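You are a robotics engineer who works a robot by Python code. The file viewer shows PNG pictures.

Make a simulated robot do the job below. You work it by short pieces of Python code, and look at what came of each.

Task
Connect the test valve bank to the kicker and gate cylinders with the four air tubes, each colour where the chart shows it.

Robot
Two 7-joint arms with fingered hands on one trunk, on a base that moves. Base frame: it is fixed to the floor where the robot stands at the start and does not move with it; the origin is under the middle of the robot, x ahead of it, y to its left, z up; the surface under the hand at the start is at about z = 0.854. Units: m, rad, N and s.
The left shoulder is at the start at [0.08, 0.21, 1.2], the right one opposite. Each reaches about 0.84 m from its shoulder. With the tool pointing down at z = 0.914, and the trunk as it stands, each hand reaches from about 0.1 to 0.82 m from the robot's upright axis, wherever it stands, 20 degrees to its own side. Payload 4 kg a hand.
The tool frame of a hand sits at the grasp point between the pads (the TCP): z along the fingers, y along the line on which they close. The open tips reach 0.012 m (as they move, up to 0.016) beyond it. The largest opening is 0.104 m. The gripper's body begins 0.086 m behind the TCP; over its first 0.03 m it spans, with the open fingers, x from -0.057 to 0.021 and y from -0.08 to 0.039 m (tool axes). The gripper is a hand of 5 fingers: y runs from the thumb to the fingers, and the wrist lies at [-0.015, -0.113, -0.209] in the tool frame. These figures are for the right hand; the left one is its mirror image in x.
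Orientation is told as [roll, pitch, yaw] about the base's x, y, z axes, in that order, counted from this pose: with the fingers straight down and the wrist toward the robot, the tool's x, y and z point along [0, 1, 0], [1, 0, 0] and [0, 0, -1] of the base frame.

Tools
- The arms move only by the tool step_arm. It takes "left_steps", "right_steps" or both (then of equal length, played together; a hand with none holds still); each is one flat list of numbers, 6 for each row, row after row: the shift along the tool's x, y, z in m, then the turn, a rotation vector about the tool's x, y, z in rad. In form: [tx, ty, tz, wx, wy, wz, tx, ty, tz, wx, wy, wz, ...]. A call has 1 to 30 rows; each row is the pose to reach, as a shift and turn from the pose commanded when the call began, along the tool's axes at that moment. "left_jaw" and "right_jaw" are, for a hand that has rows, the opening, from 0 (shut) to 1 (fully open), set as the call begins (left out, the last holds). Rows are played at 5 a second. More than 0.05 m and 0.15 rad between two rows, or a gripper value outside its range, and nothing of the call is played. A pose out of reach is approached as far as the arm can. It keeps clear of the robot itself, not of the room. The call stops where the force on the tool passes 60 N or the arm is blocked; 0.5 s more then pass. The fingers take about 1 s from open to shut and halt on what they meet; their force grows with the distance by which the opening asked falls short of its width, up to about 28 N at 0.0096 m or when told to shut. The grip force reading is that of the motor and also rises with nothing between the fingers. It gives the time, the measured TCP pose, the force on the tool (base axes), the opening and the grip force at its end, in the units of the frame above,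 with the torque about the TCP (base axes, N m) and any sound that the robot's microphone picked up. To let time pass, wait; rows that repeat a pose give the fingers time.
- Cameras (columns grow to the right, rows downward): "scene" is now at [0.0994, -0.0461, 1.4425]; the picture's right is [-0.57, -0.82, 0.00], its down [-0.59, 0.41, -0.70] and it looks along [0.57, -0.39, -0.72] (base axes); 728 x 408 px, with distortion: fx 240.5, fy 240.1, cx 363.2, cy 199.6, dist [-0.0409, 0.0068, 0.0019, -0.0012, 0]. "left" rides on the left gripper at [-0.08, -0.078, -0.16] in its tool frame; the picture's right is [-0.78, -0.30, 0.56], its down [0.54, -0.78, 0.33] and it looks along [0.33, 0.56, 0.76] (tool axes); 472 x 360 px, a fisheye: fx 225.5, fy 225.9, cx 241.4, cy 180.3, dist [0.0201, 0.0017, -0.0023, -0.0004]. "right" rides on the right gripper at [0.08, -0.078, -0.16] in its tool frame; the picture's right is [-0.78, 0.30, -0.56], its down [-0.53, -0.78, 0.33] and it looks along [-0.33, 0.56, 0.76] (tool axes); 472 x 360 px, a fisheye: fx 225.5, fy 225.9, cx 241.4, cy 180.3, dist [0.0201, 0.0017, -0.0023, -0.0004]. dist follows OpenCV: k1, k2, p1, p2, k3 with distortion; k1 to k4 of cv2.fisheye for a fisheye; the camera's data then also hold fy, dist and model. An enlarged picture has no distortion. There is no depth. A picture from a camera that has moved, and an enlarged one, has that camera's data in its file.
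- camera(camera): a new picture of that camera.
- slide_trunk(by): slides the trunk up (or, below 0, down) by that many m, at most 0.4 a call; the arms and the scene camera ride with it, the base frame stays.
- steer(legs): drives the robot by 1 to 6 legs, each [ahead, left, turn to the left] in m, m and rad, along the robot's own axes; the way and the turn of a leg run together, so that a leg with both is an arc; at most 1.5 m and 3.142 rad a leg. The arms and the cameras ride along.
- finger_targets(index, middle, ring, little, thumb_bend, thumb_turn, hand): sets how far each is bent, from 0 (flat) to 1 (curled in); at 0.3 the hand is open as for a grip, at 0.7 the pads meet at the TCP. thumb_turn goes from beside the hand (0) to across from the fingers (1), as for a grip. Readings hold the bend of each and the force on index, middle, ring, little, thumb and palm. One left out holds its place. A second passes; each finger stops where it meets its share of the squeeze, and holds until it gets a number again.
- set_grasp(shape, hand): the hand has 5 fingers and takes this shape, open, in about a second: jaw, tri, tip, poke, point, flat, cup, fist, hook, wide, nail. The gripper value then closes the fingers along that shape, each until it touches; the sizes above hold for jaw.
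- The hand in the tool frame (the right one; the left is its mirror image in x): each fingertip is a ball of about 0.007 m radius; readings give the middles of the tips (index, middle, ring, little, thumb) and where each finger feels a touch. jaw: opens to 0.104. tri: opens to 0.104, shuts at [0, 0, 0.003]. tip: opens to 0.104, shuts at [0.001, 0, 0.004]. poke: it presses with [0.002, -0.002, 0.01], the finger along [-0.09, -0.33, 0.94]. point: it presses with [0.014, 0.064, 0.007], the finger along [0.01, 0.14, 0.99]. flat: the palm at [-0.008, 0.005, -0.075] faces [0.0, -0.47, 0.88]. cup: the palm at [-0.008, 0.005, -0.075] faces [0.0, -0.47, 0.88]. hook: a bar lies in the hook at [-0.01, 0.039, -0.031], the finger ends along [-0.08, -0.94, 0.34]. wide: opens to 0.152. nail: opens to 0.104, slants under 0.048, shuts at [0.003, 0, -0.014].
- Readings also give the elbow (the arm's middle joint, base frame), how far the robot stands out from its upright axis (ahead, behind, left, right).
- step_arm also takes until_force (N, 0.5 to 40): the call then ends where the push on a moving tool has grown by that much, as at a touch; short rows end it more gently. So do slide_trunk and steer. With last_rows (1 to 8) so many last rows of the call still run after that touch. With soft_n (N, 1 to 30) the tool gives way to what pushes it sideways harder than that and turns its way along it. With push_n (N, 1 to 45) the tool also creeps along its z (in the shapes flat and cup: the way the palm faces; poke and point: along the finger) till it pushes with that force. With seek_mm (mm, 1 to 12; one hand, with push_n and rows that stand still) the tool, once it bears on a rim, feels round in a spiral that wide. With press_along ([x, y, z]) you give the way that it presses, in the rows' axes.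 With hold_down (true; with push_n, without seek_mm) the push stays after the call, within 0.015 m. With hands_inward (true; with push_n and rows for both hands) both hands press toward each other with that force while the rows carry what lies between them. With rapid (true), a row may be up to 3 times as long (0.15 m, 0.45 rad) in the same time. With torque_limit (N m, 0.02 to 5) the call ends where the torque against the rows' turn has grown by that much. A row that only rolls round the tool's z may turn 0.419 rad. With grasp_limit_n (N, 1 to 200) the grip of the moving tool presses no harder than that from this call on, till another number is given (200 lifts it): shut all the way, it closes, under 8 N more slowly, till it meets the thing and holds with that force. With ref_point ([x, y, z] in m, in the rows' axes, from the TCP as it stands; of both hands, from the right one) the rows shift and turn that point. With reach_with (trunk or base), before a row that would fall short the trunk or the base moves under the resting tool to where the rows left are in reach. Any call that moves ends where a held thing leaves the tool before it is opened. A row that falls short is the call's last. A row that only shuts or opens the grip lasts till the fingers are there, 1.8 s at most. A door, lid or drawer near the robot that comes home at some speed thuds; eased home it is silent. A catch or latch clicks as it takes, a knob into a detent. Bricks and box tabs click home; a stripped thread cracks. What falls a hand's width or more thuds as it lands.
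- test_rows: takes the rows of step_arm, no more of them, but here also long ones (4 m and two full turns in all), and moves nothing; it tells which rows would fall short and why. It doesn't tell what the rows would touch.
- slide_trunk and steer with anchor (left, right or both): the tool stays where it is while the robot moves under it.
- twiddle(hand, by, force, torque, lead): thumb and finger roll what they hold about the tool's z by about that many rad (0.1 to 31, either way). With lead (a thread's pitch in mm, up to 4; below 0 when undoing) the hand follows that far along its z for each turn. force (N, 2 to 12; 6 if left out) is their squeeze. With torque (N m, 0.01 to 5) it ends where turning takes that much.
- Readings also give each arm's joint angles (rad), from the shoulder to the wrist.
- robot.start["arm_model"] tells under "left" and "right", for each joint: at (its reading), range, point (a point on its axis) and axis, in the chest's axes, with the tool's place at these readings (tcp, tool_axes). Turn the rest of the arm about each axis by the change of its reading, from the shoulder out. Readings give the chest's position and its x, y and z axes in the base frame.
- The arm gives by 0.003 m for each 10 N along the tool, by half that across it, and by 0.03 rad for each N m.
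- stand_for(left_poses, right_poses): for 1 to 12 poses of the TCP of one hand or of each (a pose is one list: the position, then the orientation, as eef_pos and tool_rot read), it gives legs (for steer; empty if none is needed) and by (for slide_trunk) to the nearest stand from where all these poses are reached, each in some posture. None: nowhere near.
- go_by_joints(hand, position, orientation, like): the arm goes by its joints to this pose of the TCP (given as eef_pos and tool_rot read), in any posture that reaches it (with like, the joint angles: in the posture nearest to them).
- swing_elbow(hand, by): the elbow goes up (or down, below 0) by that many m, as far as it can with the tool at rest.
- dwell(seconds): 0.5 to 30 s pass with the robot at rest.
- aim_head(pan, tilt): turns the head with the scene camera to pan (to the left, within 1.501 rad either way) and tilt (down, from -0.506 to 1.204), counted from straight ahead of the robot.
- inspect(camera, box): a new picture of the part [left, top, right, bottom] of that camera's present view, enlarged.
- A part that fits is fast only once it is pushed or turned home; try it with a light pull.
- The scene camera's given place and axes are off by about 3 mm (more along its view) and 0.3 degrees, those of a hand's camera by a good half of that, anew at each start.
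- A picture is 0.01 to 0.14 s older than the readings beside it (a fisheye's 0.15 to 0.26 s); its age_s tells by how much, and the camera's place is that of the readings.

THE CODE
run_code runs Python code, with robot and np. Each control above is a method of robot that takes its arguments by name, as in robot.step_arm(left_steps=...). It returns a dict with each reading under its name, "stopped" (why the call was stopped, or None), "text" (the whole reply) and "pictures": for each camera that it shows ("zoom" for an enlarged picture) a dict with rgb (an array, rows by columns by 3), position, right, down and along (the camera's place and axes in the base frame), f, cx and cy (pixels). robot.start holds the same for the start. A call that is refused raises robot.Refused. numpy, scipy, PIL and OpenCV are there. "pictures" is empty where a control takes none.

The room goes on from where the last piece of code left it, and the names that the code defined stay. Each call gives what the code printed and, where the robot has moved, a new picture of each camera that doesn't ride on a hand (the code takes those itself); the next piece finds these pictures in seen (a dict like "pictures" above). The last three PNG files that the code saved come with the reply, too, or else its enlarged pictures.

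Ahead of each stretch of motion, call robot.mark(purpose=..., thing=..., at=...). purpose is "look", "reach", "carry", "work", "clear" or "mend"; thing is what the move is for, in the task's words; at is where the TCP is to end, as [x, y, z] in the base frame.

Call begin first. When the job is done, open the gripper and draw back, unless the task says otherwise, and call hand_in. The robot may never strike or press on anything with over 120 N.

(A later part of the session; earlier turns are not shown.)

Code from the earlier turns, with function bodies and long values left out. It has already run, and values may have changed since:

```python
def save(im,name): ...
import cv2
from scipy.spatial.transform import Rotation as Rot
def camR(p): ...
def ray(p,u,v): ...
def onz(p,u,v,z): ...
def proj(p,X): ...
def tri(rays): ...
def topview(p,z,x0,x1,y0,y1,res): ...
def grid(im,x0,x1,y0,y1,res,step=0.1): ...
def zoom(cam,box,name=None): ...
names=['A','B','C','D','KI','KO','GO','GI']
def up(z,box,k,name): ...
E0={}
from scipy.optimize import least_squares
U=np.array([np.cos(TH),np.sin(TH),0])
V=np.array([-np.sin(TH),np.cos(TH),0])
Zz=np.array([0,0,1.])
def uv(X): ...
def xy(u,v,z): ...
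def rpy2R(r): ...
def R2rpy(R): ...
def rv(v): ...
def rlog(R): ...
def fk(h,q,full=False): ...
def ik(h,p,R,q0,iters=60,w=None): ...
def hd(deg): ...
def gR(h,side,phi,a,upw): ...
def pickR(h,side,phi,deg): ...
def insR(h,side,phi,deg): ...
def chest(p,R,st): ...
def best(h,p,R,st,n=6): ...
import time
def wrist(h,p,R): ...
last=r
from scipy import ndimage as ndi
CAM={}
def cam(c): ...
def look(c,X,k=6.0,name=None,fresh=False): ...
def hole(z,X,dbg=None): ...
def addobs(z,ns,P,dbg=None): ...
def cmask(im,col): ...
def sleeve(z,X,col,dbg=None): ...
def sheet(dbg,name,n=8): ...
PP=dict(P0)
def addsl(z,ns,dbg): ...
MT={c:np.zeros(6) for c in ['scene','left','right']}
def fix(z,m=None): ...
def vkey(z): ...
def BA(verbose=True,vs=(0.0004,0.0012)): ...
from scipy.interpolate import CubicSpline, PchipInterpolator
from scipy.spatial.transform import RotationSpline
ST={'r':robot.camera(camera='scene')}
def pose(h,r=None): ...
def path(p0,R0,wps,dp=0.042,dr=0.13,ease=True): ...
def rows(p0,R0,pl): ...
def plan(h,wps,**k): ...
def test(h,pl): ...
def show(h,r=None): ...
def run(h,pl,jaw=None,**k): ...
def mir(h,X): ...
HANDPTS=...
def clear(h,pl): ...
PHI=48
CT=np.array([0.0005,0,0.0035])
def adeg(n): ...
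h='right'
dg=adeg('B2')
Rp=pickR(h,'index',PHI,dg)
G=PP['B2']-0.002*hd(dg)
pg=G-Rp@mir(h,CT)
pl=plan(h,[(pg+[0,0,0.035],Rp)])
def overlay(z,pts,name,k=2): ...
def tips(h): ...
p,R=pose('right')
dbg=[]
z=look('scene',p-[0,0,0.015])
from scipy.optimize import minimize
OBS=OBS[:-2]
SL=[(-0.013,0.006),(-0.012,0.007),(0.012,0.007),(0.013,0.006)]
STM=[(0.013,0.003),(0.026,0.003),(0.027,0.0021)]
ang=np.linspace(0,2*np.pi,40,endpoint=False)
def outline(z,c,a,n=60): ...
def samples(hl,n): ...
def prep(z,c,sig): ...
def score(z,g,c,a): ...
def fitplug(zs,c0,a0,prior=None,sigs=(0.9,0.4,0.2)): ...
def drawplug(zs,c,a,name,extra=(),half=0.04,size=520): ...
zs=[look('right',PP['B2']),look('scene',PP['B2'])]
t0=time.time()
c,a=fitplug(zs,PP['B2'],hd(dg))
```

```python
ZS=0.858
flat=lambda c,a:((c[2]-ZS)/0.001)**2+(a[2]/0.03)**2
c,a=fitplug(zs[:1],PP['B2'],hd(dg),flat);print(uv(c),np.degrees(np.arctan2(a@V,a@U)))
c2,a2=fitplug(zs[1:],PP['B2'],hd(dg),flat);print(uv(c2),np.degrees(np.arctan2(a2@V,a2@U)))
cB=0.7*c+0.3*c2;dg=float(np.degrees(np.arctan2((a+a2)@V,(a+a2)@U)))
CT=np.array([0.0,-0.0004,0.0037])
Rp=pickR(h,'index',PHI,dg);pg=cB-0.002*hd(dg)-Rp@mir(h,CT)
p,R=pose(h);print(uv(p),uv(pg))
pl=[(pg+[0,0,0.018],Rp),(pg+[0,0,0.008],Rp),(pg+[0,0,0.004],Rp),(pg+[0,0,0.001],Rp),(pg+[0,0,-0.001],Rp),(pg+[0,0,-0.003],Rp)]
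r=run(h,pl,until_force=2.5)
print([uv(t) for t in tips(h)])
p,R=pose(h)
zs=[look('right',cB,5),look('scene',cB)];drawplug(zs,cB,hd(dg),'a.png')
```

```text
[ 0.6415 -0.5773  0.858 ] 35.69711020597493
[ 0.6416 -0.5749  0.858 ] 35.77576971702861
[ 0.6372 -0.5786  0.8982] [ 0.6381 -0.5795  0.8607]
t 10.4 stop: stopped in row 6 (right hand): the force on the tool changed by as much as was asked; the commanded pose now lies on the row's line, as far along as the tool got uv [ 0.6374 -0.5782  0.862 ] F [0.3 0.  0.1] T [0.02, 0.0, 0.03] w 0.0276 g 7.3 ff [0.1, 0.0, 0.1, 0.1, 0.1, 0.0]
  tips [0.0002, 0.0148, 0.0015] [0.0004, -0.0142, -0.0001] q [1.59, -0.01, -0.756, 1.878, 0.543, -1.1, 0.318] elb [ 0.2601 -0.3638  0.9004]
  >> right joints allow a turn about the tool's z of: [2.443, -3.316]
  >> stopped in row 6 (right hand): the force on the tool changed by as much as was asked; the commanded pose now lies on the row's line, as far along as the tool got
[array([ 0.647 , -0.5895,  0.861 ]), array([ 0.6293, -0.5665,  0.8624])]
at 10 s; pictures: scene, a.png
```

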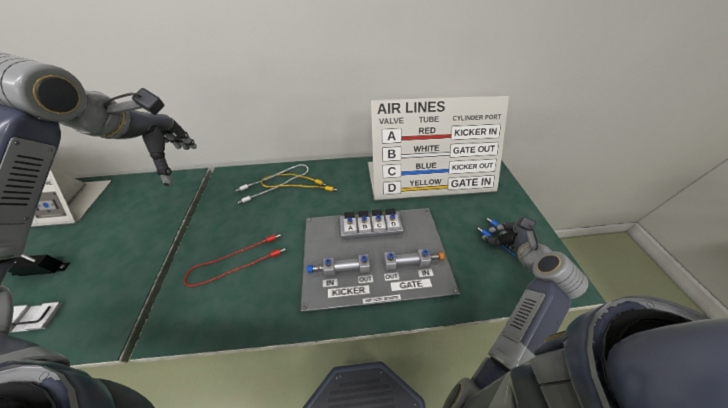

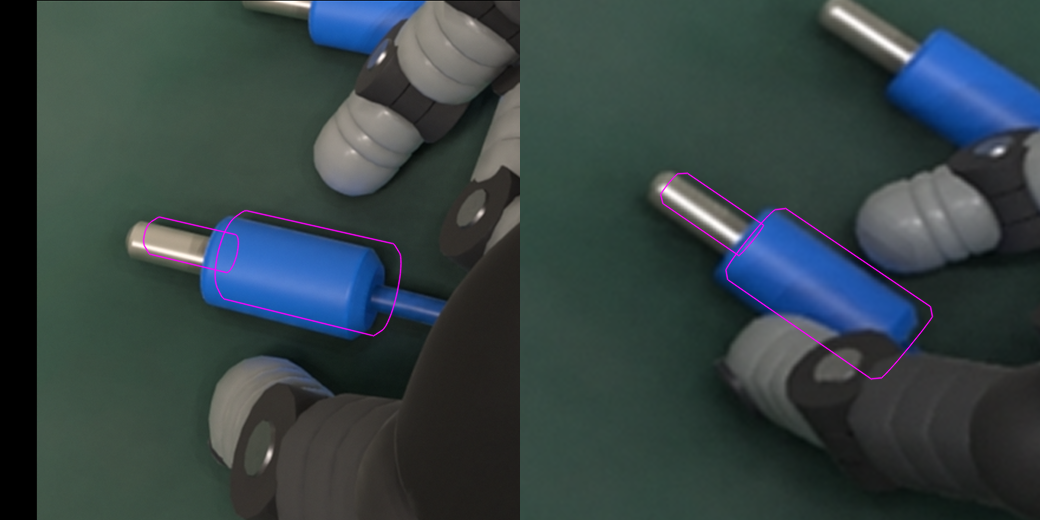

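```python
print(r['text'])
r=robot.dwell(seconds=0.5);ST['r']=r;CAM.clear();show(h);print(r['right_bend'],r['right_fingertips'])
z=look('right',cB,4);overlay(z,[(t,0.007,(255,255,0)) for t in tips('right')],'a.png')
z=look('scene',cB-0.04*hd(dg),5);overlay(z,[(t,0.007,(255,255,0)) for t in tips('right')],'b.png',1.5)
```

```text
t: 10.4
left_eef_pos: [0.7466, -0.0882, 1.115]
left_tool_rot: [0.0, 0.003, -0.348]
left_wrist_force: [-0.5, 0.2, -0.1]
left_wrist_torque: [0.04, 0.0, 0.0]
left_gripper_width: 0.1036
left_grasp_force: 0.0
left_shape: jaw
left_bend: [0.3, 0.3, 0.3, 0.3, 0.3, 0.97]
left_finger forces: [0.0, 0.1, 0.0, 0.1, 0.0, 0.0]
left_fingertips: [[-0.0061, 0.0581, 0.0032], [0.0119, 0.059, 0.0041], [0.0286, 0.0606, 0.0004], [0.0429, 0.0568, -0.0187], [0.0008, -0.0592, 0.0024]]
left_joint angles: [1.056, 1.431, -0.935, 1.578, 1.155, -1.597, 0.339]
left_elbow: [0.4851, 0.1454, 1.1451]
right_eef_pos: [0.4052, -0.7592, 0.862]
right_tool_rot: [0.734, 0.003, -1.293]
right_wrist_force: [0.3, -0.1, 0.1]
right_wrist_torque: [0.02, 0.0, 0.03]
right_gripper_width: 0.0276
right_grasp_force: 7.3
right_shape: tip
right_bend: [0.65, 0.94, 0.96, 0.97, 0.61, 1.0]
right_finger forces: [0.1, 0.0, 0.1, 0.1, 0.1, 0.0]
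right_fingertips: [[0.0002, 0.0148, 0.0015], [-0.0088, -0.0039, -0.0489], [-0.025, -0.0068, -0.0571], [-0.0362, -0.0078, -0.0645], [0.0004, -0.0142, -0.0001]]
right_joint angles: [1.59, -0.01, -0.756, 1.878, 0.543, -1.1, 0.318]
right_elbow: [0.1222, -0.4302, 0.9004]
right joints allow a turn about the tool's z of: [2.443, -3.316]
trunk travel left (down, up): [-0.575, 0.265]
robot x, y, heading: [0.1207, -0.2279, -0.343]
stands out: [0.615, 0.27, 0.546, 0.485]
chest position: [0.1262, -0.2288, 1.1995]
chest axes: [[0.9406, -0.3395, -0.0021], [0.3395, 0.9406, -0.0004], [0.0021, -0.0003, 1.0]]
head pan, tilt: [-0.098, 0.848]
stopped in row 6 (right hand): the force on the tool changed by as much as was asked; the commanded pose now lies on the row's line, as far along as the tool got
t 10.9 stop: None uv [ 0.6375 -0.5785  0.8622] F [-0.3 -0.4  1. ] T [0.05, 0.03, 0.0] w 0.0301 g 0.0 ff [0.0, 0.0, 0.0, 0.0, 0.8, 0.0]
  tips [-0.0002, 0.0219, 0.0041] [0.001, -0.0211, 0.0027] q [1.59, -0.01, -0.756, 1.878, 0.543, -1.1, 0.316] elb [ 0.2601 -0.3638  0.9004]
  >> left_mean force: [0.38, 0.32, 0.15]
  >> right_mean force: [-0.17, -0.45, 0.48]
  >> right_touch: [-, -, -, -, [-0.0047, -0.024, 0.0106]]
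[0.58, 0.94, 0.96, 0.97, 0.58, 1.0] [[-0.0002, 0.0219, 0.0041], [-0.0088, -0.0039, -0.0489], [-0.025, -0.0068, -0.0571], [-0.0362, -0.0082, -0.0627], [0.001, -0.0211, 0.0027]]
at 11 s; pictures: scene, a.png, b.png
```

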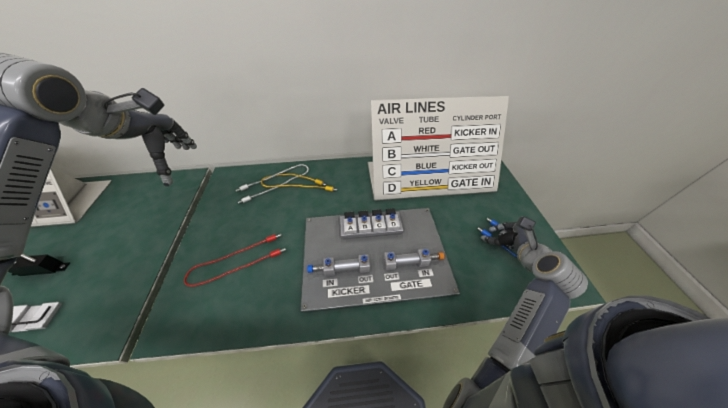

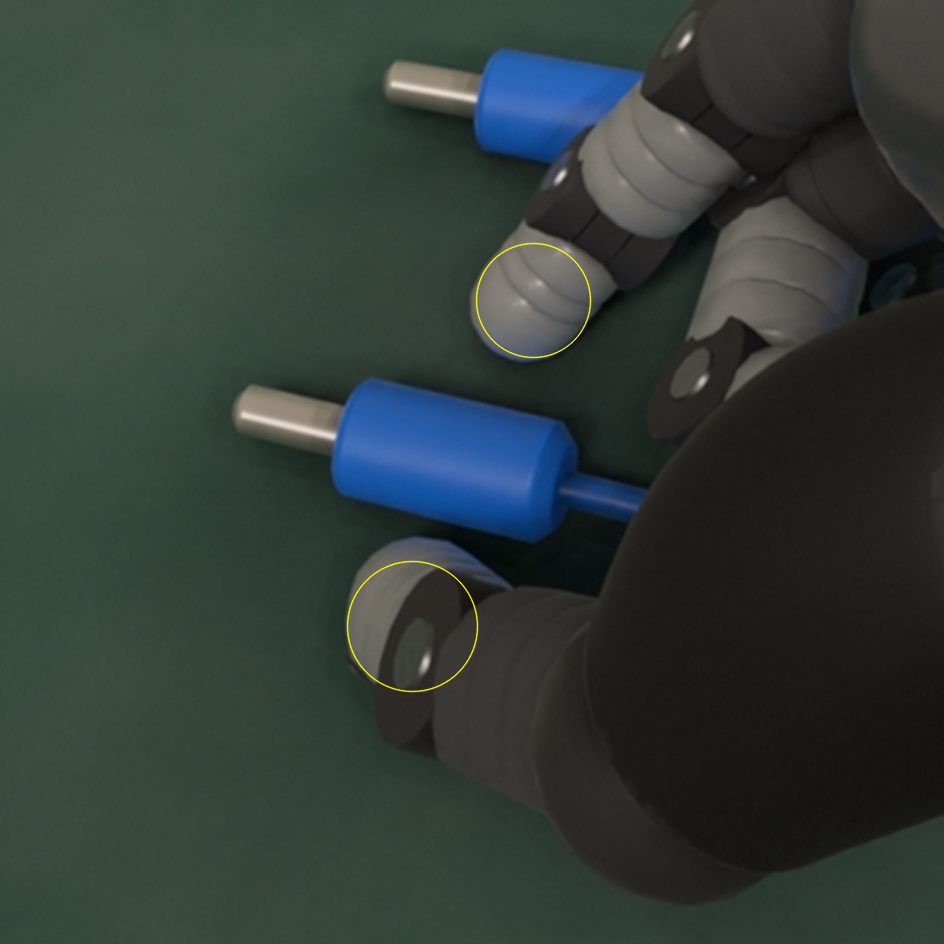

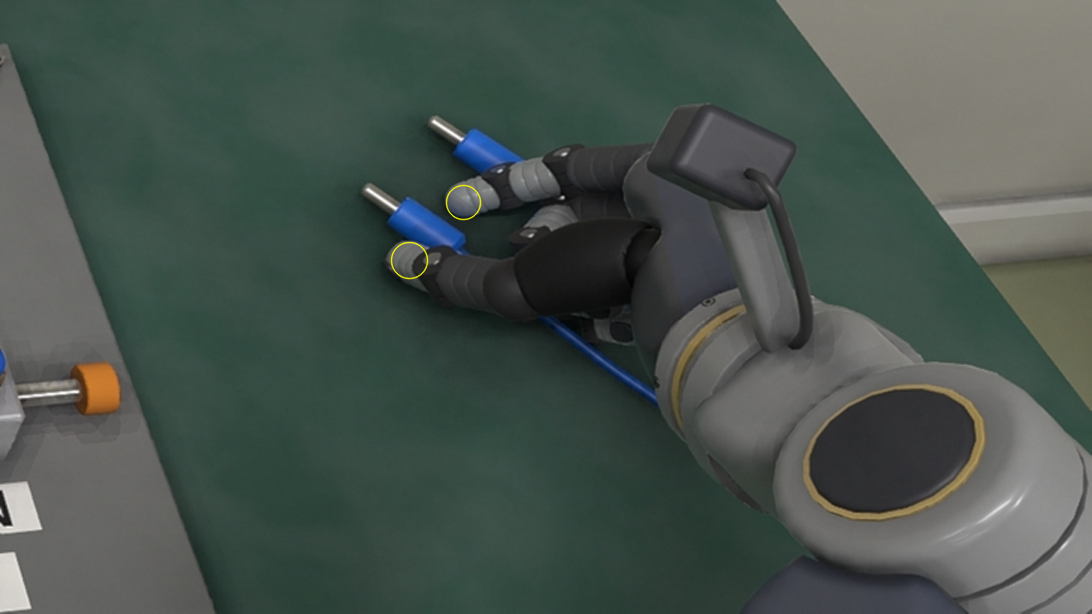

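```python
p,R=pose(h)
r=run(h,[(p,R)],jaw=0.0);print(r['right_bend'])
p,R=pose(h);pc=np.mean(tips(h),0)
zs=[look('right',pc,5),look('scene',pc)]
c,a=fitplug(zs,cB+0.002*hd(dg),hd(dg),lambda c,a:((c[2]-ZS)/0.003)**2*0.02)
print('in tool',R.T@(c-p),R.T@a,uv(c),uv(a));drawplug(zs,c,a,'a.png')
```

```text
t 12.5 stop: None uv [ 0.637  -0.5786  0.862 ] F [0.  0.  0.4] T [-0.03, 0.01, -0.02] w 0.01 g 12.1 ff [12.2, 0.0, 0.1, 0.0, 12.7, 0.0]
  tips [0.0002, 0.0095, 0.0039] [0.0005, -0.0129, 0.0027] q [1.59, -0.01, -0.756, 1.878, 0.543, -1.101, 0.316] elb [ 0.2601 -0.3638  0.9004]
  >> left_mean force: [0.04, -0.04, -0.02]
  >> right_mean force: [-0.16, 0.32, 1.26]
  >> right_touch: [[0.0011, 0.0056, 0.0044], -, -, -, [0.0003, -0.0076, 0.0027]]
  >> right joints allow a turn about the tool's z of: [2.443, -3.316]
[0.68, 0.94, 0.96, 0.97, 0.65, 1.0]
in tool [ 0.0013 -0.0005  0.0077] [ 0.7725 -0.0182  0.6348] [ 0.6417 -0.5746  0.8572] [0.8014 0.5963 0.0462]
at 12 s; pictures: scene, a.png
```

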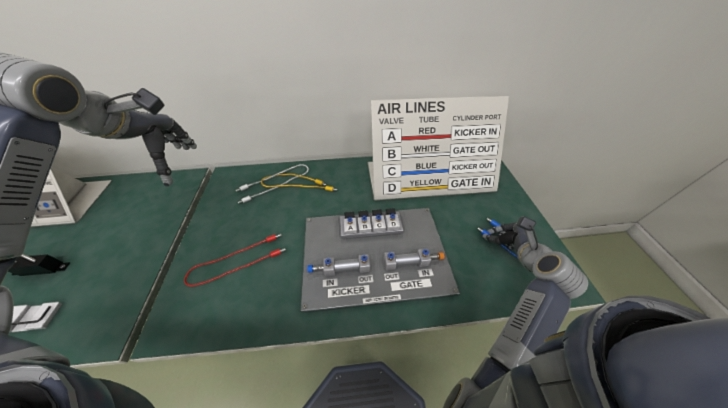

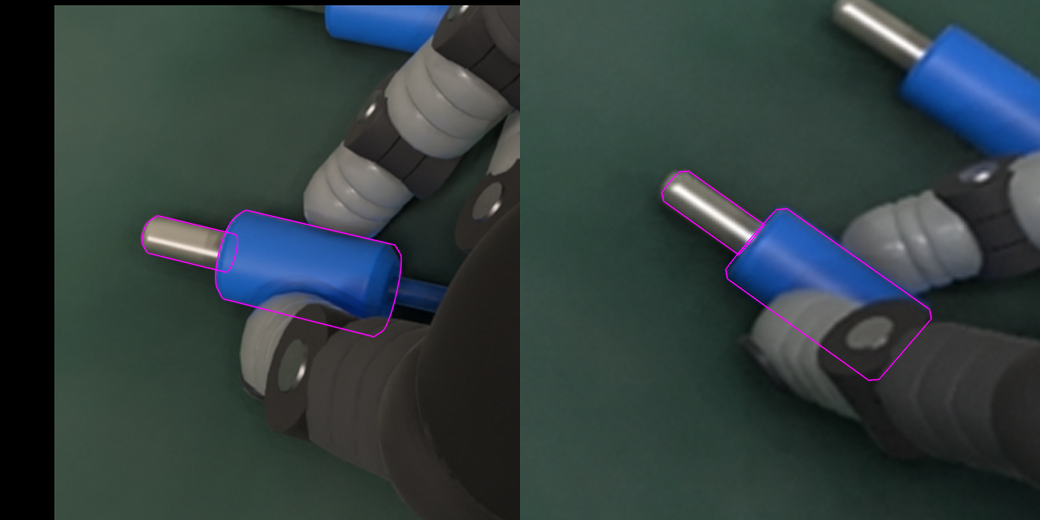

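```python
def oR(h,side,phi,d,gam):
    g=np.radians(gam);return gR(h,side,phi,np.cos(g)*hd(d)-np.sin(g)*Zz,np.sin(g)*hd(d)+np.cos(g)*Zz)
def atool(h,side,phi):
    sg=(1 if h=='right' else -1)*(1 if side=='index' else -1);f=np.radians(phi);return np.array([sg*np.sin(f),0,np.cos(f)])
p,R=pose(h);at=atool(h,'index',PHI);tipT=np.array([0.0015,-0.001,0.0065])+0.027*at
psi=195;Ri=insR(h,'index',PHI,psi);pe=PP['C']+[0,0,0.015]-Ri@tipT
u0=uv(p);u1=uv(pe)
wps=[(p+[0,0,0.035],R),(xy(0.645,-0.52,0.965),oR(h,'index',PHI,70,22)),(xy(0.66,-0.41,1.0),oR(h,'index',PHI,120,52)),(xy(0.685,-0.30,0.99),oR(h,'index',PHI,170,80)),(pe,Ri)]
pl=plan(h,wps);clear(h,pl);print(np.linalg.norm(rlog(R.T@Ri)),[round(np.linalg.norm(rlog(R.T@x[1])),2) for x in pl]);print(test(h,pl))
```

```text
27 rows {'table': (0.034, 'litDIP', 0), 'wall': (0.324, 'litMCP', 15), 'chart': (0.103, 'litMCP', 15), 'valves': (0.05, 'idxPIP', 26), 'cyl': (0.07, 'cam', 26)}
2.8900747315537325 [np.float64(0.0), np.float64(0.07), np.float64(0.2), np.float64(0.32), np.float64(0.45), np.float64(0.58), np.float64(0.71), np.float64(0.84), np.float64(0.96), np.float64(1.09), np.float64(1.21), np.float64(1.34), np.float64(1.46), np.float64(1.57), np.float64(1.69), np.float64(1.8), np.float64(1.92), np.float64(2.03), np.float64(2.14), np.float64(2.25), np.float64(2.36), np.float64(2.46), np.float64(2.57), np.float64(2.66), np.float64(2.76), np.float64(2.85), np.float64(2.89)]
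every row is in reach
right fingertips at the last pose, as now bent (base frame): [[0.569, -0.474, 0.949], [0.534, -0.485, 0.991], [0.54, -0.488, 1.009], [0.543, -0.49, 1.022], [0.566, -0.497, 0.95]]
at 12 s; pictures: scene
```

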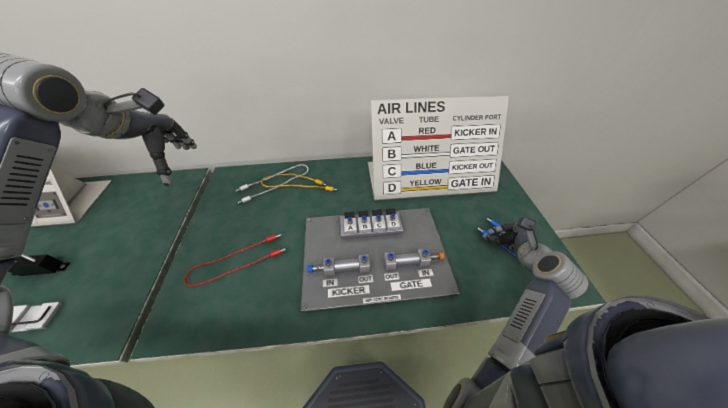

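```python
robot.mark(purpose='carry',thing='blue tube, first end to valve C',at=list(PP['C']+[0,0,0.018]))
r=run(h,pl)
p,R=pose(h)
zs=[look('right',p-[0,0,0.02],3.5),look('scene',p-[0,0,0.02])]
def ring(X,r=0.0033): return X+r*np.c_[np.cos(ang),np.sin(ang),0*ang]
c0=p+R@(tipT-0.027*at)
drawplug(zs,c0,R@at,'a.png',[ring(PP['C'])],0.05)
up(CAM['right'],(0,0,472,360),2,'b.png')
z=look('scene',xy(0.6,-0.45,0.86),2.2,'c.png')
```

```text
t 18.3 stop: None uv [ 0.6953 -0.2645  0.9538] F [ 0.4  1.1 -0.8] T [0.02, 0.0, -0.01] w 0.0085 g 12.5 ff [10.4, 0.0, 0.0, 0.0, 9.7, 0.1]
  tips [0.001, 0.0085, 0.0046] [0.0011, -0.0116, 0.0017] q [1.051, 0.789, -1.344, 1.869, 1.3, -1.03, -1.595] elb [ 0.361  -0.5771  0.9843]
  >> right_touch: [[0.0011, 0.0051, 0.0041], -, -, -, [-0.0003, -0.0084, 0.0053]]
  >> right joints allow a turn about the tool's z of: [1.047, -3.84]
at 18 s; pictures: scene, a.png, b.png, c.png
```

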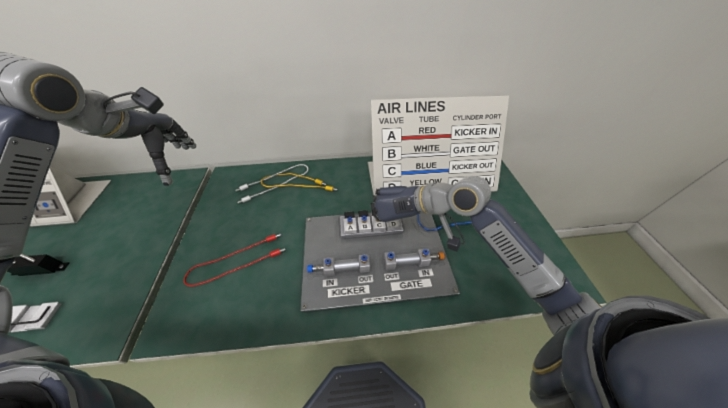

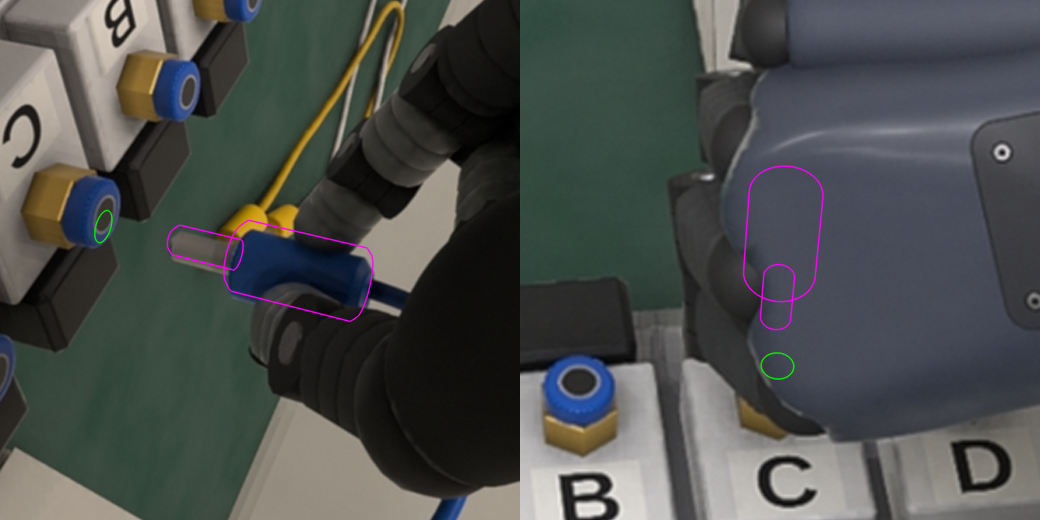

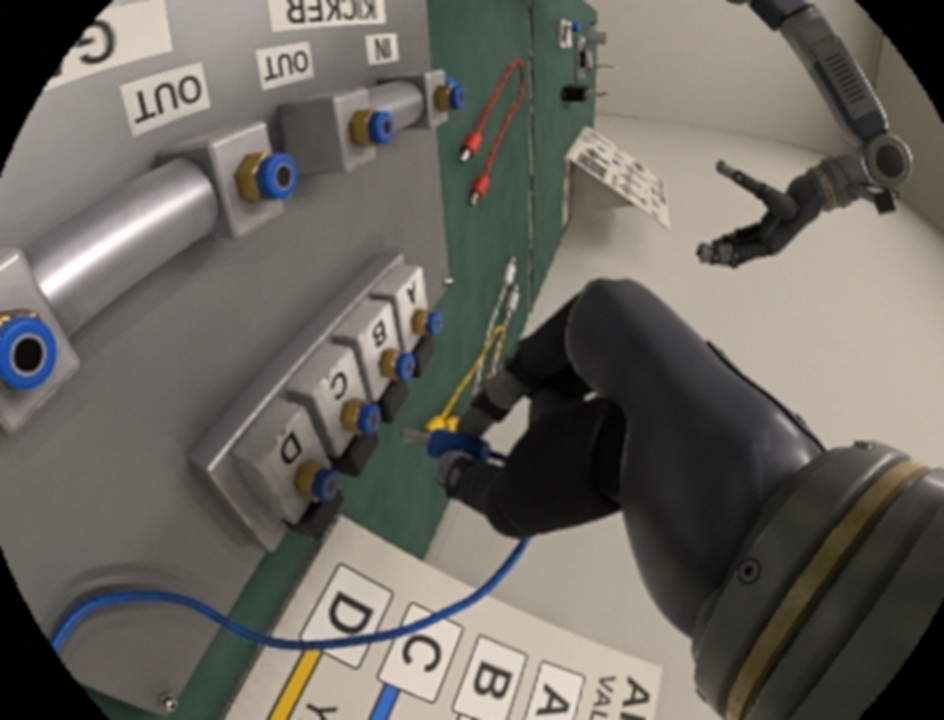

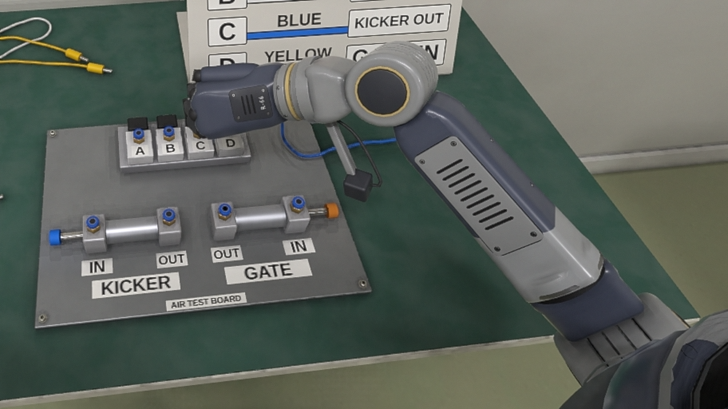

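```python
dbg=[];n0=len(OBS)
for n in names:
    u=proj(CAM['right'],PP[n])[0]
    if n in ('GI',): continue
    z=look('right',PP[n],6);addobs(z,[n],PP,dbg)
sheet(dbg,'b.png')
zh=look('right',p+R@(tipT-0.012*at),5)
g=(np.clip(zh['rgb']/255.,0,1)**0.6*255).astype(np.uint8);save(cv2.resize(g,None,fx=2,fy=2,interpolation=cv2.INTER_CUBIC),'a.png')
```

```text
right A [231.7662 219.7637] [ -9.0187 -19.4878]
right B [233.7156 217.6678] [ -9.9511 -16.6693]
right C [240.2772 212.9559] [ -9.6471 -12.5497]
right D [247.4461 204.8117] [-10.3317 -13.2994]
right KI [221.3728 232.2958] [-18.8956 -27.5754]
right KO [228.7723 247.5604] [-28.5757 -15.1306]
right GO [231.9686 263.7022] [-34.8509   1.3566]
at 18 s; pictures: b.png, a.png
```

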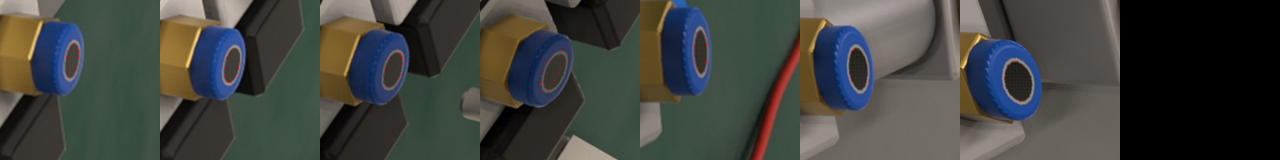

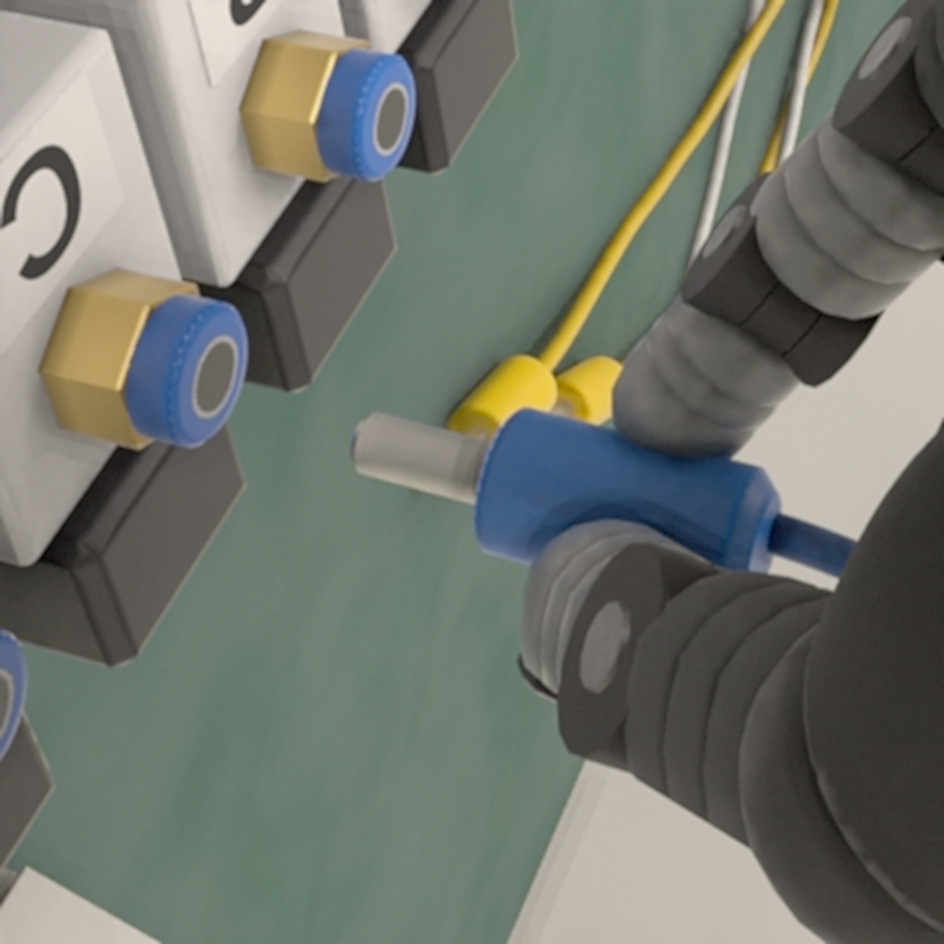

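```python
BA()
SL=[(-0.013,0.005),(-0.0112,0.007),(0.0122,0.007),(0.013,0.0062)];STM=[(0.013,0.003),(0.026,0.003),(0.027,0.002)]
def touches(h):
    import re
    for ln in ST['r']['text'].split('\n'):
        if ln.startswith(h+'_touch'):
            return [np.array(eval(x)) for x in re.findall(r'\[[-0-9., e]+\]',ln.split(':',1)[1].strip()[1:-1]) if len(x)>8]
tc=touches(h);print(tc)
p,R=pose(h);ut=np.array([at[2],0,-at[0]])
def rep(c,a):
    ct=R.T@(c-p);a_=R.T@a
    print('centre along',round(ct@at*1000,1),'y',round(ct[1]*1000,1),'up',round(ct@ut*1000,1),' axis y',round(a_[1],3),'up',round(a_@ut,3),' tip-port',np.round((uv(c+0.027*a)-uv(PP['C']))*1000,1))
for upv in [-0.007,-0.0055,-0.004,-0.0025]:
    pr=lambda c,a:((R.T@(c-p)@ut-upv)/0.0005)**2+((R.T@a)@ut/0.01)**2
    c,a=fitplug([zh],p+R@(0.0055*at+upv*ut+[0,-0.002,0]),R@at,pr);rep(c,a)
    print(score(fix(zh),prep(zh,c,0.2),c,a))
    if upv==-0.004: drawplug([zh],c,a,'a.png',[ring(PP['C'])],0.04,900)
print('pinch up',[t@ut for t in tc])
```

```text
A [ 0.7007 -0.1845  0.9059] [1.  0.7 1.3]
B [ 0.7008 -0.2246  0.9059] [1.  0.7 1.3]
B1 [ 0.6738 -0.6179  0.8573] [1.1 1.  1.5]
B2 [ 0.6434 -0.5756  0.8572] [1.1 0.9 1.5]
C [ 0.7008 -0.2647  0.9059] [1.  0.7 1.3]
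D [ 0.7008 -0.3047  0.9059] [1.  0.7 1.3]
GI [ 0.5808 -0.3663  0.9052] [0.9 0.7 1.3]
GO [ 0.5807 -0.2779  0.9052] [0.9 0.7 1.3]
KI [ 0.5804 -0.1234  0.9052] [1.  0.7 1.3]
KO [ 0.5806 -0.2117  0.9052] [0.9 0.7 1.3]
R1 [0.692  0.0419 0.8575] [1.3 0.9 1.5]
R2 [0.6432 0.0239 0.8573] [1.2 0.9 1.5]
W1 [0.9087 0.165  0.858 ] [1.8 1.1 1.6]
W2 [0.8526 0.1454 0.858 ] [1.7 1.1 1.6]
Y1 [ 0.907  -0.0884  0.8582] [1.6 1.  1.5]
Y2 [ 0.8723 -0.1241  0.8581] [1.5 1.  1.5]
scene [-1.   1.6 -3.1  1.6  2.   2.1] [1.1 1.3 1.4 1.8 1.6 1.5]
left [-0.4  0.7 -0.4 -2.8 -1.5 -0.9] [1.  1.  1.5 2.3 2.1 1.8]
right [ 2.8 -1.2  2.1 -1.6 -2.  -1.5] [1.1 0.7 1.2 1.6 1.4 1.5]
[('scene', np.float64(0.13)), ('right', np.float64(0.13)), ('scene', np.float64(0.11)), ('right', np.float64(0.24)), ('scene', np.float64(0.4)), ('right', np.float64(0.32)), ('scene', np.float64(0.37)), ('right', np.float64(0.21)), ('scene', np.float64(0.37)), ('scene', np.float64(0.07)), ('scene', np.float64(0.25)), ('scene', np.float64(0.23)), ('scene', np.float64(0.15)), ('left', np.float64(0.19)), ('left', np.float64(0.55)), ('left', np.float64(0.28)), ('right', np.float64(0.31)), ('right', np.float64(0.33)), ('right', np.float64(0.24)), ('right', np.float64(0.24)), ('right', np.float64(0.36)), ('right', np.float64(0.25)), ('right', np.float64(0.36)), ('right', np.float64(0.83))]
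[[ -0.1   0.1  -0.   -0.7  -0.4  -0.3]
 [ -0.2   0.2   0.4   1.2   0.3  -2. ]
 [  0.1  -0.3   0.1   0.9   1.   -1.4]
 [  0.3   0.   -0.5 -19.1  -2.6   9.6]
 [ -0.1   0.2  -0.2  -0.3  -0.1   0.3]
 [  0.1  -0.1   0.2   0.4   0.3  -0.1]]
[array([0.0011, 0.0051, 0.0041]), array([-0.0003, -0.0084,  0.0053])]
centre along 4.4 y -0.4 up -7.0  axis y 0.022 up 0.0  tip-port [ 1.2  2.3 16.5]
0.5767920031179172
centre along 4.1 y -1.0 up -5.5  axis y 0.023 up 0.0  tip-port [-0.1  1.3 16.8]
0.5812015676506769
centre along 3.6 y -1.7 up -4.0  axis y 0.028 up 0.0  tip-port [-1.4  0.4 17.3]
0.5732416837790518
centre along 3.0 y -2.5 up -2.5  axis y 0.035 up -0.0  tip-port [-2.7 -0.6 17.9]
0.5497900919891652
pinch up [np.float64(-0.0023108501174625724), np.float64(-0.004139406756937847)]
at 18 s; pictures: a.png
```

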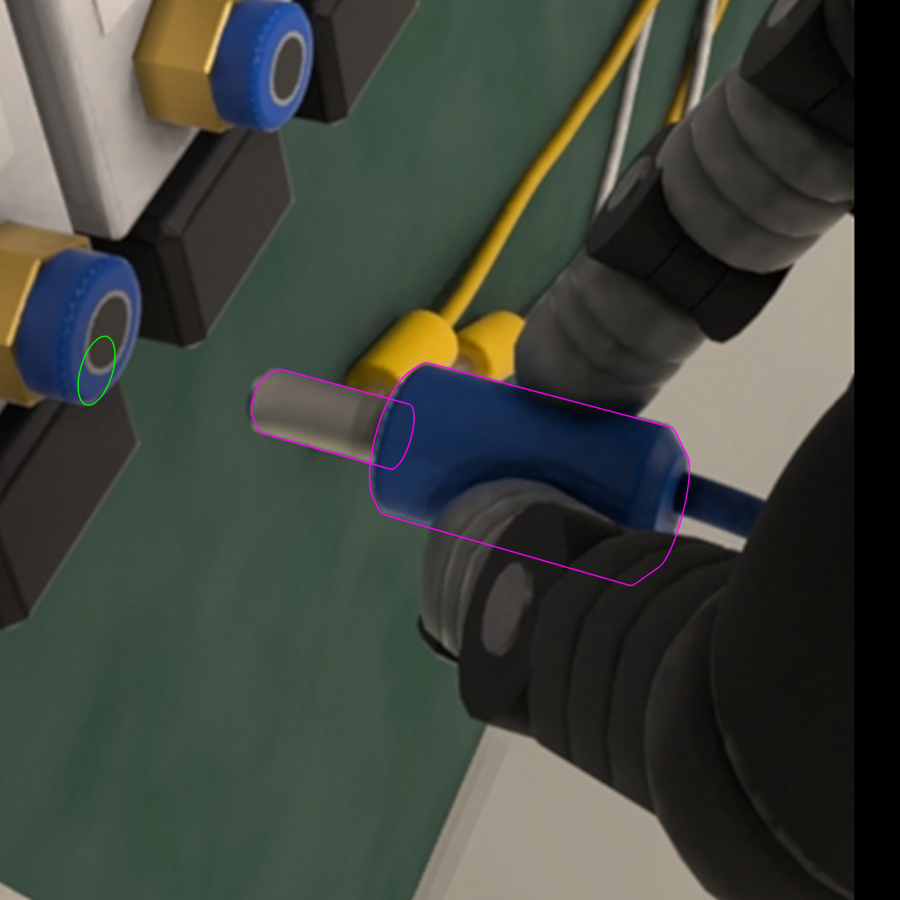

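```python
OB_new=OBS[n0:];OBS=OBS[:n0];BA(False);print({c:np.round(MT[c]*1000,1) for c in MT})
# regular pattern
loc={'A':(0.06,0.06),'B':(0.06,0.02),'C':(0.06,-0.02),'D':(0.06,-0.06),'KI':(-0.06,0.121),'KO':(-0.06,0.033),'GO':(-0.06,-0.033),'GI':(-0.06,-0.121)}
cen=np.mean([uv(PP[n]) for n in names],0);print(cen,[np.round((uv(PP[n])[:2]-cen[:2]-loc[n])*1000,2) for n in names])
def pnp(obs,sp=0.004,sr=0.012,verbose=True):
    c=obs[0][0]['cam']
    def res(x):
        r=[]
        for z,n,q in obs:
            zz=fix(z,MT[c]+x);d=(PP[n]-zz['position'])@zz['along'];r.append((proj(zz,PP[n])[0]-q)*d/z['f']/0.0002)
        return np.r_[np.concatenate(r),x[:3]/sp,x[3:]/sr]
    s=least_squares(res,np.zeros(6),x_scale=0.001)
    if verbose: print('pnp',np.round(s.x*1000,1),'res mm',np.round(s.fun[:-6].reshape(-1,2)*0.2,2).tolist())
    return s.x
dx=pnp(OB_new)
print(zh['age_s'],zh['position'],p+R@np.array([0.08,-0.078,-0.16]))
zA=fix(zh);zB=fix(zh,MT['right']+dx)
# where the tool really is, if the camera mount is right
Tc=camR(zB)@camR(zA).T;pt=zB['position']+Tc@(p-zA['position']);print('tcp shift',np.round(uv(pt-p)*1000,1),'rot',np.round(uv(rlog(Tc))*1000,1))
# kinematics from joint readings
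q=np.array(ST['r']['right_joint angles']);T,Rt=fk('right',q);Cx=np.array(ST['r']['chest axes']).T;cp=np.array(ST['r']['chest position'])
print('fk-read',np.round(uv(cp+Cx@T-p)*1000,1),np.round(uv(rlog(Cx@Rt@R.T))*1000,1))
z=look('right',p+R@(tipT-0.012*at),5,fresh=True);print(z['age_s'],np.abs(z['rgb'].astype(float)-zh['rgb']).mean())
overlay(z,[(t,0.007,(255,255,0)) for t in tips('right')]+[(p+R@t,0.0005,(0,255,255)) for t in tc]+[(PP['C'],0.003,(0,255,0)),(PP['B'],0.003,(0,255,0))],'a.png')
z=look('scene',p+[0,0,0.0],3);overlay(z,[(p+R@np.array([0.08,-0.078,-0.16]),0.003,(255,255,0)),(p+R@np.array([-0.015,-0.113,-0.209]),0.003,(255,255,0))],'b.png',1.5)
```

```text
{'scene': array([ 0. ,  1.3, -2.3,  0.5,  2.3,  3.3]), 'left': array([ 0.4,  0.6, -0.7, -2.4, -0. , -0.5]), 'right': array([ 1.4, -0.3,  2. , -1.4, -0.2, -1.9])}
[ 0.6393 -0.2455  0.9063] [array([ 0.06, -0.02]), array([ 0.01, -0.03]), array([-0.08,  0.04]), array([-0.1 ,  0.08]), array([0.1 , 0.03]), array([ 0.08, -0.03]), array([-0.01, -0.  ]), array([-0.05, -0.06])]
pnp [  3.9  -2.6  -2.1 -25.8 -13.5  12.3] res mm [[-0.04, -0.0], [-0.07, -0.01], [-0.14, -0.22], [0.24, 0.22], [0.11, 0.09], [-0.02, 0.02], [-0.06, -0.1]]
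0.246 [ 0.3873 -0.5471  1.0004] [ 0.3868 -0.5465  1.0006]
tcp shift [-0.3 -3.4  2. ] rot [ -3.5   9.2 -30. ]
fk-read [-1.6 -1.   0.3] [-1.7 -3.1  1. ]
0.246 2.300286376041367
at 18 s; pictures: a.png, b.png
```

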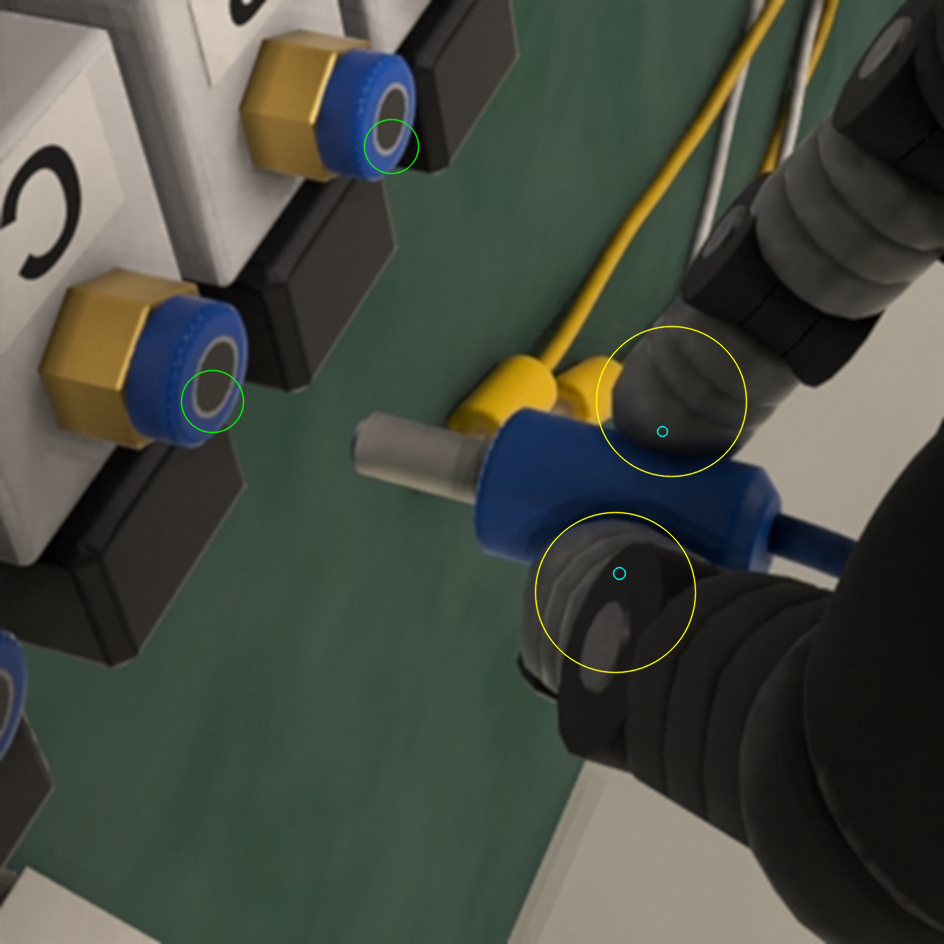

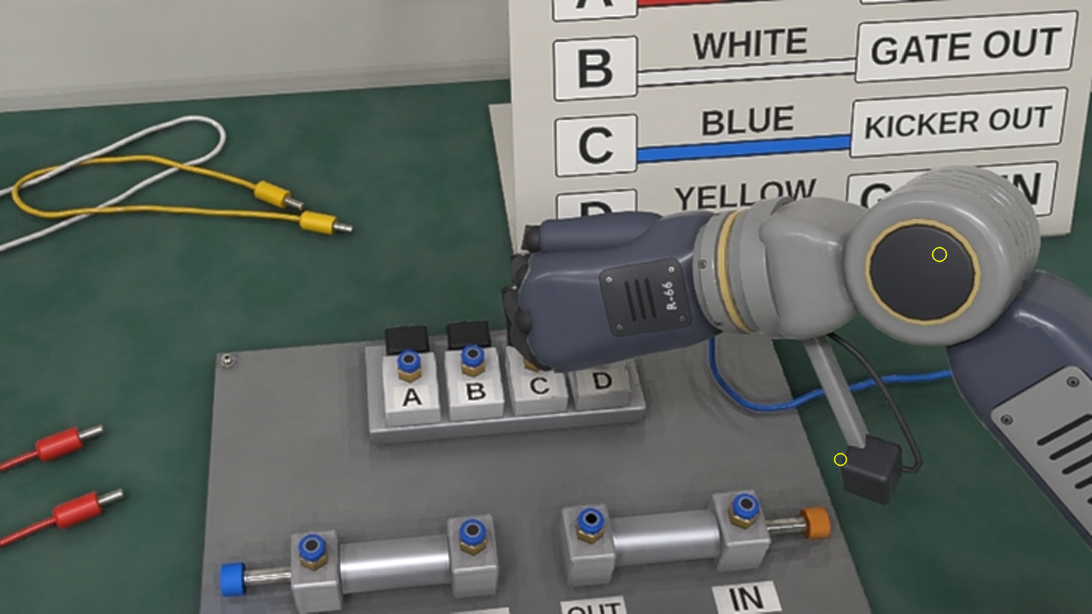

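```python
def rest(t=0.5):
    r=robot.dwell(seconds=t);ST['r']=r;CAM.clear();return r
r=rest();show(h)
def portobs(h,ns,name=None):
    n0=len(OBS);dbg=[];cam(h)
    for n in ns:
        u=proj(CAM[h],PP[n])[0]
        if not(45<u[0]<430 and 30<u[1]<330): continue
        z=look(h,PP[n],6);addobs(z,[n],PP,dbg)
    if name and dbg: sheet(dbg,name)
    o=OBS[n0:];del OBS[n0:];return o
OB_new=portobs(h,names[:7],'b.png');dx=pnp(OB_new)
```

```text
t 18.8 stop: None uv [ 0.6952 -0.265   0.9542] F [0.2 0.6 0.2] T [-0.02, 0.02, 0.02] w 0.0085 g 12.6 ff [10.3, 0.0, 0.0, 0.0, 9.6, 0.1]
  tips [0.001, 0.0085, 0.0046] [0.0011, -0.0116, 0.0017] q [1.049, 0.791, -1.342, 1.869, 1.3, -1.031, -1.593] elb [ 0.361  -0.5771  0.9843]
  >> left_mean force: [0.64, 0.04, -0.37]
  >> right_mean force: [0.14, -0.3, -0.06]
  >> right_touch: [[0.0003, 0.0054, 0.0043], -, -, -, [-0.0004, -0.0076, 0.0052]]
right A [234.5464 236.8827] [-6.3895 -2.2073]
right B [235.2288 232.3843] [-8.1926 -2.3084]
right C [239.328  224.6401] [-10.372   -1.3969]
right D [238.2362 212.254 ] [-19.6414  -5.5424]
right KI [200.3311 221.8575] [-39.3686 -37.9883]
right KO [250.8143 257.479 ] [-6.7548 -5.9223]
right GO [255.5057 256.9892] [-11.3994  -5.8191]
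pnp [ -4.5  -2.8  -0.  -20.8  22.   20.1] res mm [[-1.96, -1.98], [-0.83, -0.88], [0.34, 0.07], [2.64, 1.86], [3.18, 2.5], [-2.27, -1.76], [-1.11, 0.18]]
at 19 s; pictures: scene, b.png
```

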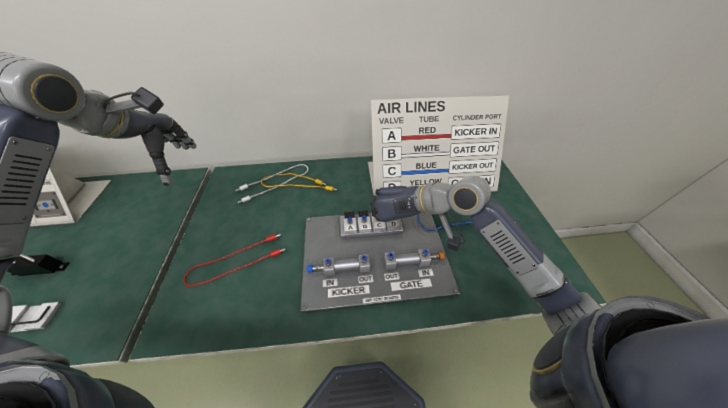

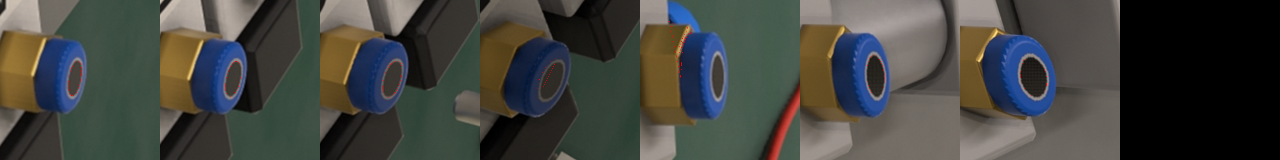

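```python
def hole(z,X,dbg=None,span=0.014):
    res=0.0001;n=int(span/res);g=np.arange(-n,n+1)*res
    gx,gy=np.meshgrid(g,g);zz=fix(z);u=proj(zz,np.c_[X[0]+gx.ravel(),X[1]+gy.ravel(),np.full(gx.size,X[2])]).reshape(2*n+1,2*n+1,2).astype(np.float32)
    im=cv2.remap(z['rgb'],u[...,0],u[...,1],cv2.INTER_CUBIC).astype(np.float32)
    m=52;t=np.arange(-m,m+1)*res;rr=np.hypot(*np.meshgrid(t,t))
    T=np.zeros((2*m+1,2*m+1,3),np.float32);T[:]=(30,70,160);T[rr<0.0039]=(130,130,135);T[rr<0.0031]=(40,40,42);T=cv2.GaussianBlur(T,(0,0),2)
    mask=np.repeat((rr<0.0052)[...,None],3,2).astype(np.float32)
    cc=np.nan_to_num(cv2.matchTemplate(im,T,cv2.TM_CCOEFF_NORMED,mask=mask),posinf=0,neginf=0);j,i=np.unravel_index(cc.argmax(),cc.shape)
    if dbg is not None:
        d=np.clip(im*1.3,0,255).astype(np.uint8);cv2.circle(d,(int(i+m),int(j+m)),31,(255,0,0),1);cv2.putText(d,'%.2f'%cc.max(),(2,25),0,0.9,(255,255,0),2);dbg.append(cv2.resize(d,(160,160),interpolation=cv2.INTER_AREA))
    if cc.max()<0.7: return None
    return proj(zz,[X[0]+g[i+m],X[1]+g[j+m],X[2]])[0]
OB_new=portobs(h,names[:7],'b.png');dx=pnp(OB_new)
```

```text
right A [234.5745 236.49  ] [-6.3614 -2.6   ]
right B [235.3965 232.3546] [-8.025  -2.3382]
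right C [239.5369 224.1602] [-10.1631  -1.8768]
right D [246.6377 217.2967] [-11.2399  -0.4997]
right KI [236.501  255.2405] [-3.1988 -4.6052]
right KO [250.7606 257.3441] [-6.8085 -6.0572]
right GO [255.8221 257.1102] [-11.0829  -5.6981]
pnp [-0.3  0.1 -1.1 -0.7  1.  -2.7] res mm [[-0.04, 0.05], [-0.02, 0.04], [0.07, 0.03], [-0.0, -0.08], [0.01, -0.05], [0.01, 0.04], [-0.03, -0.03]]
at 19 s; pictures: b.png
```

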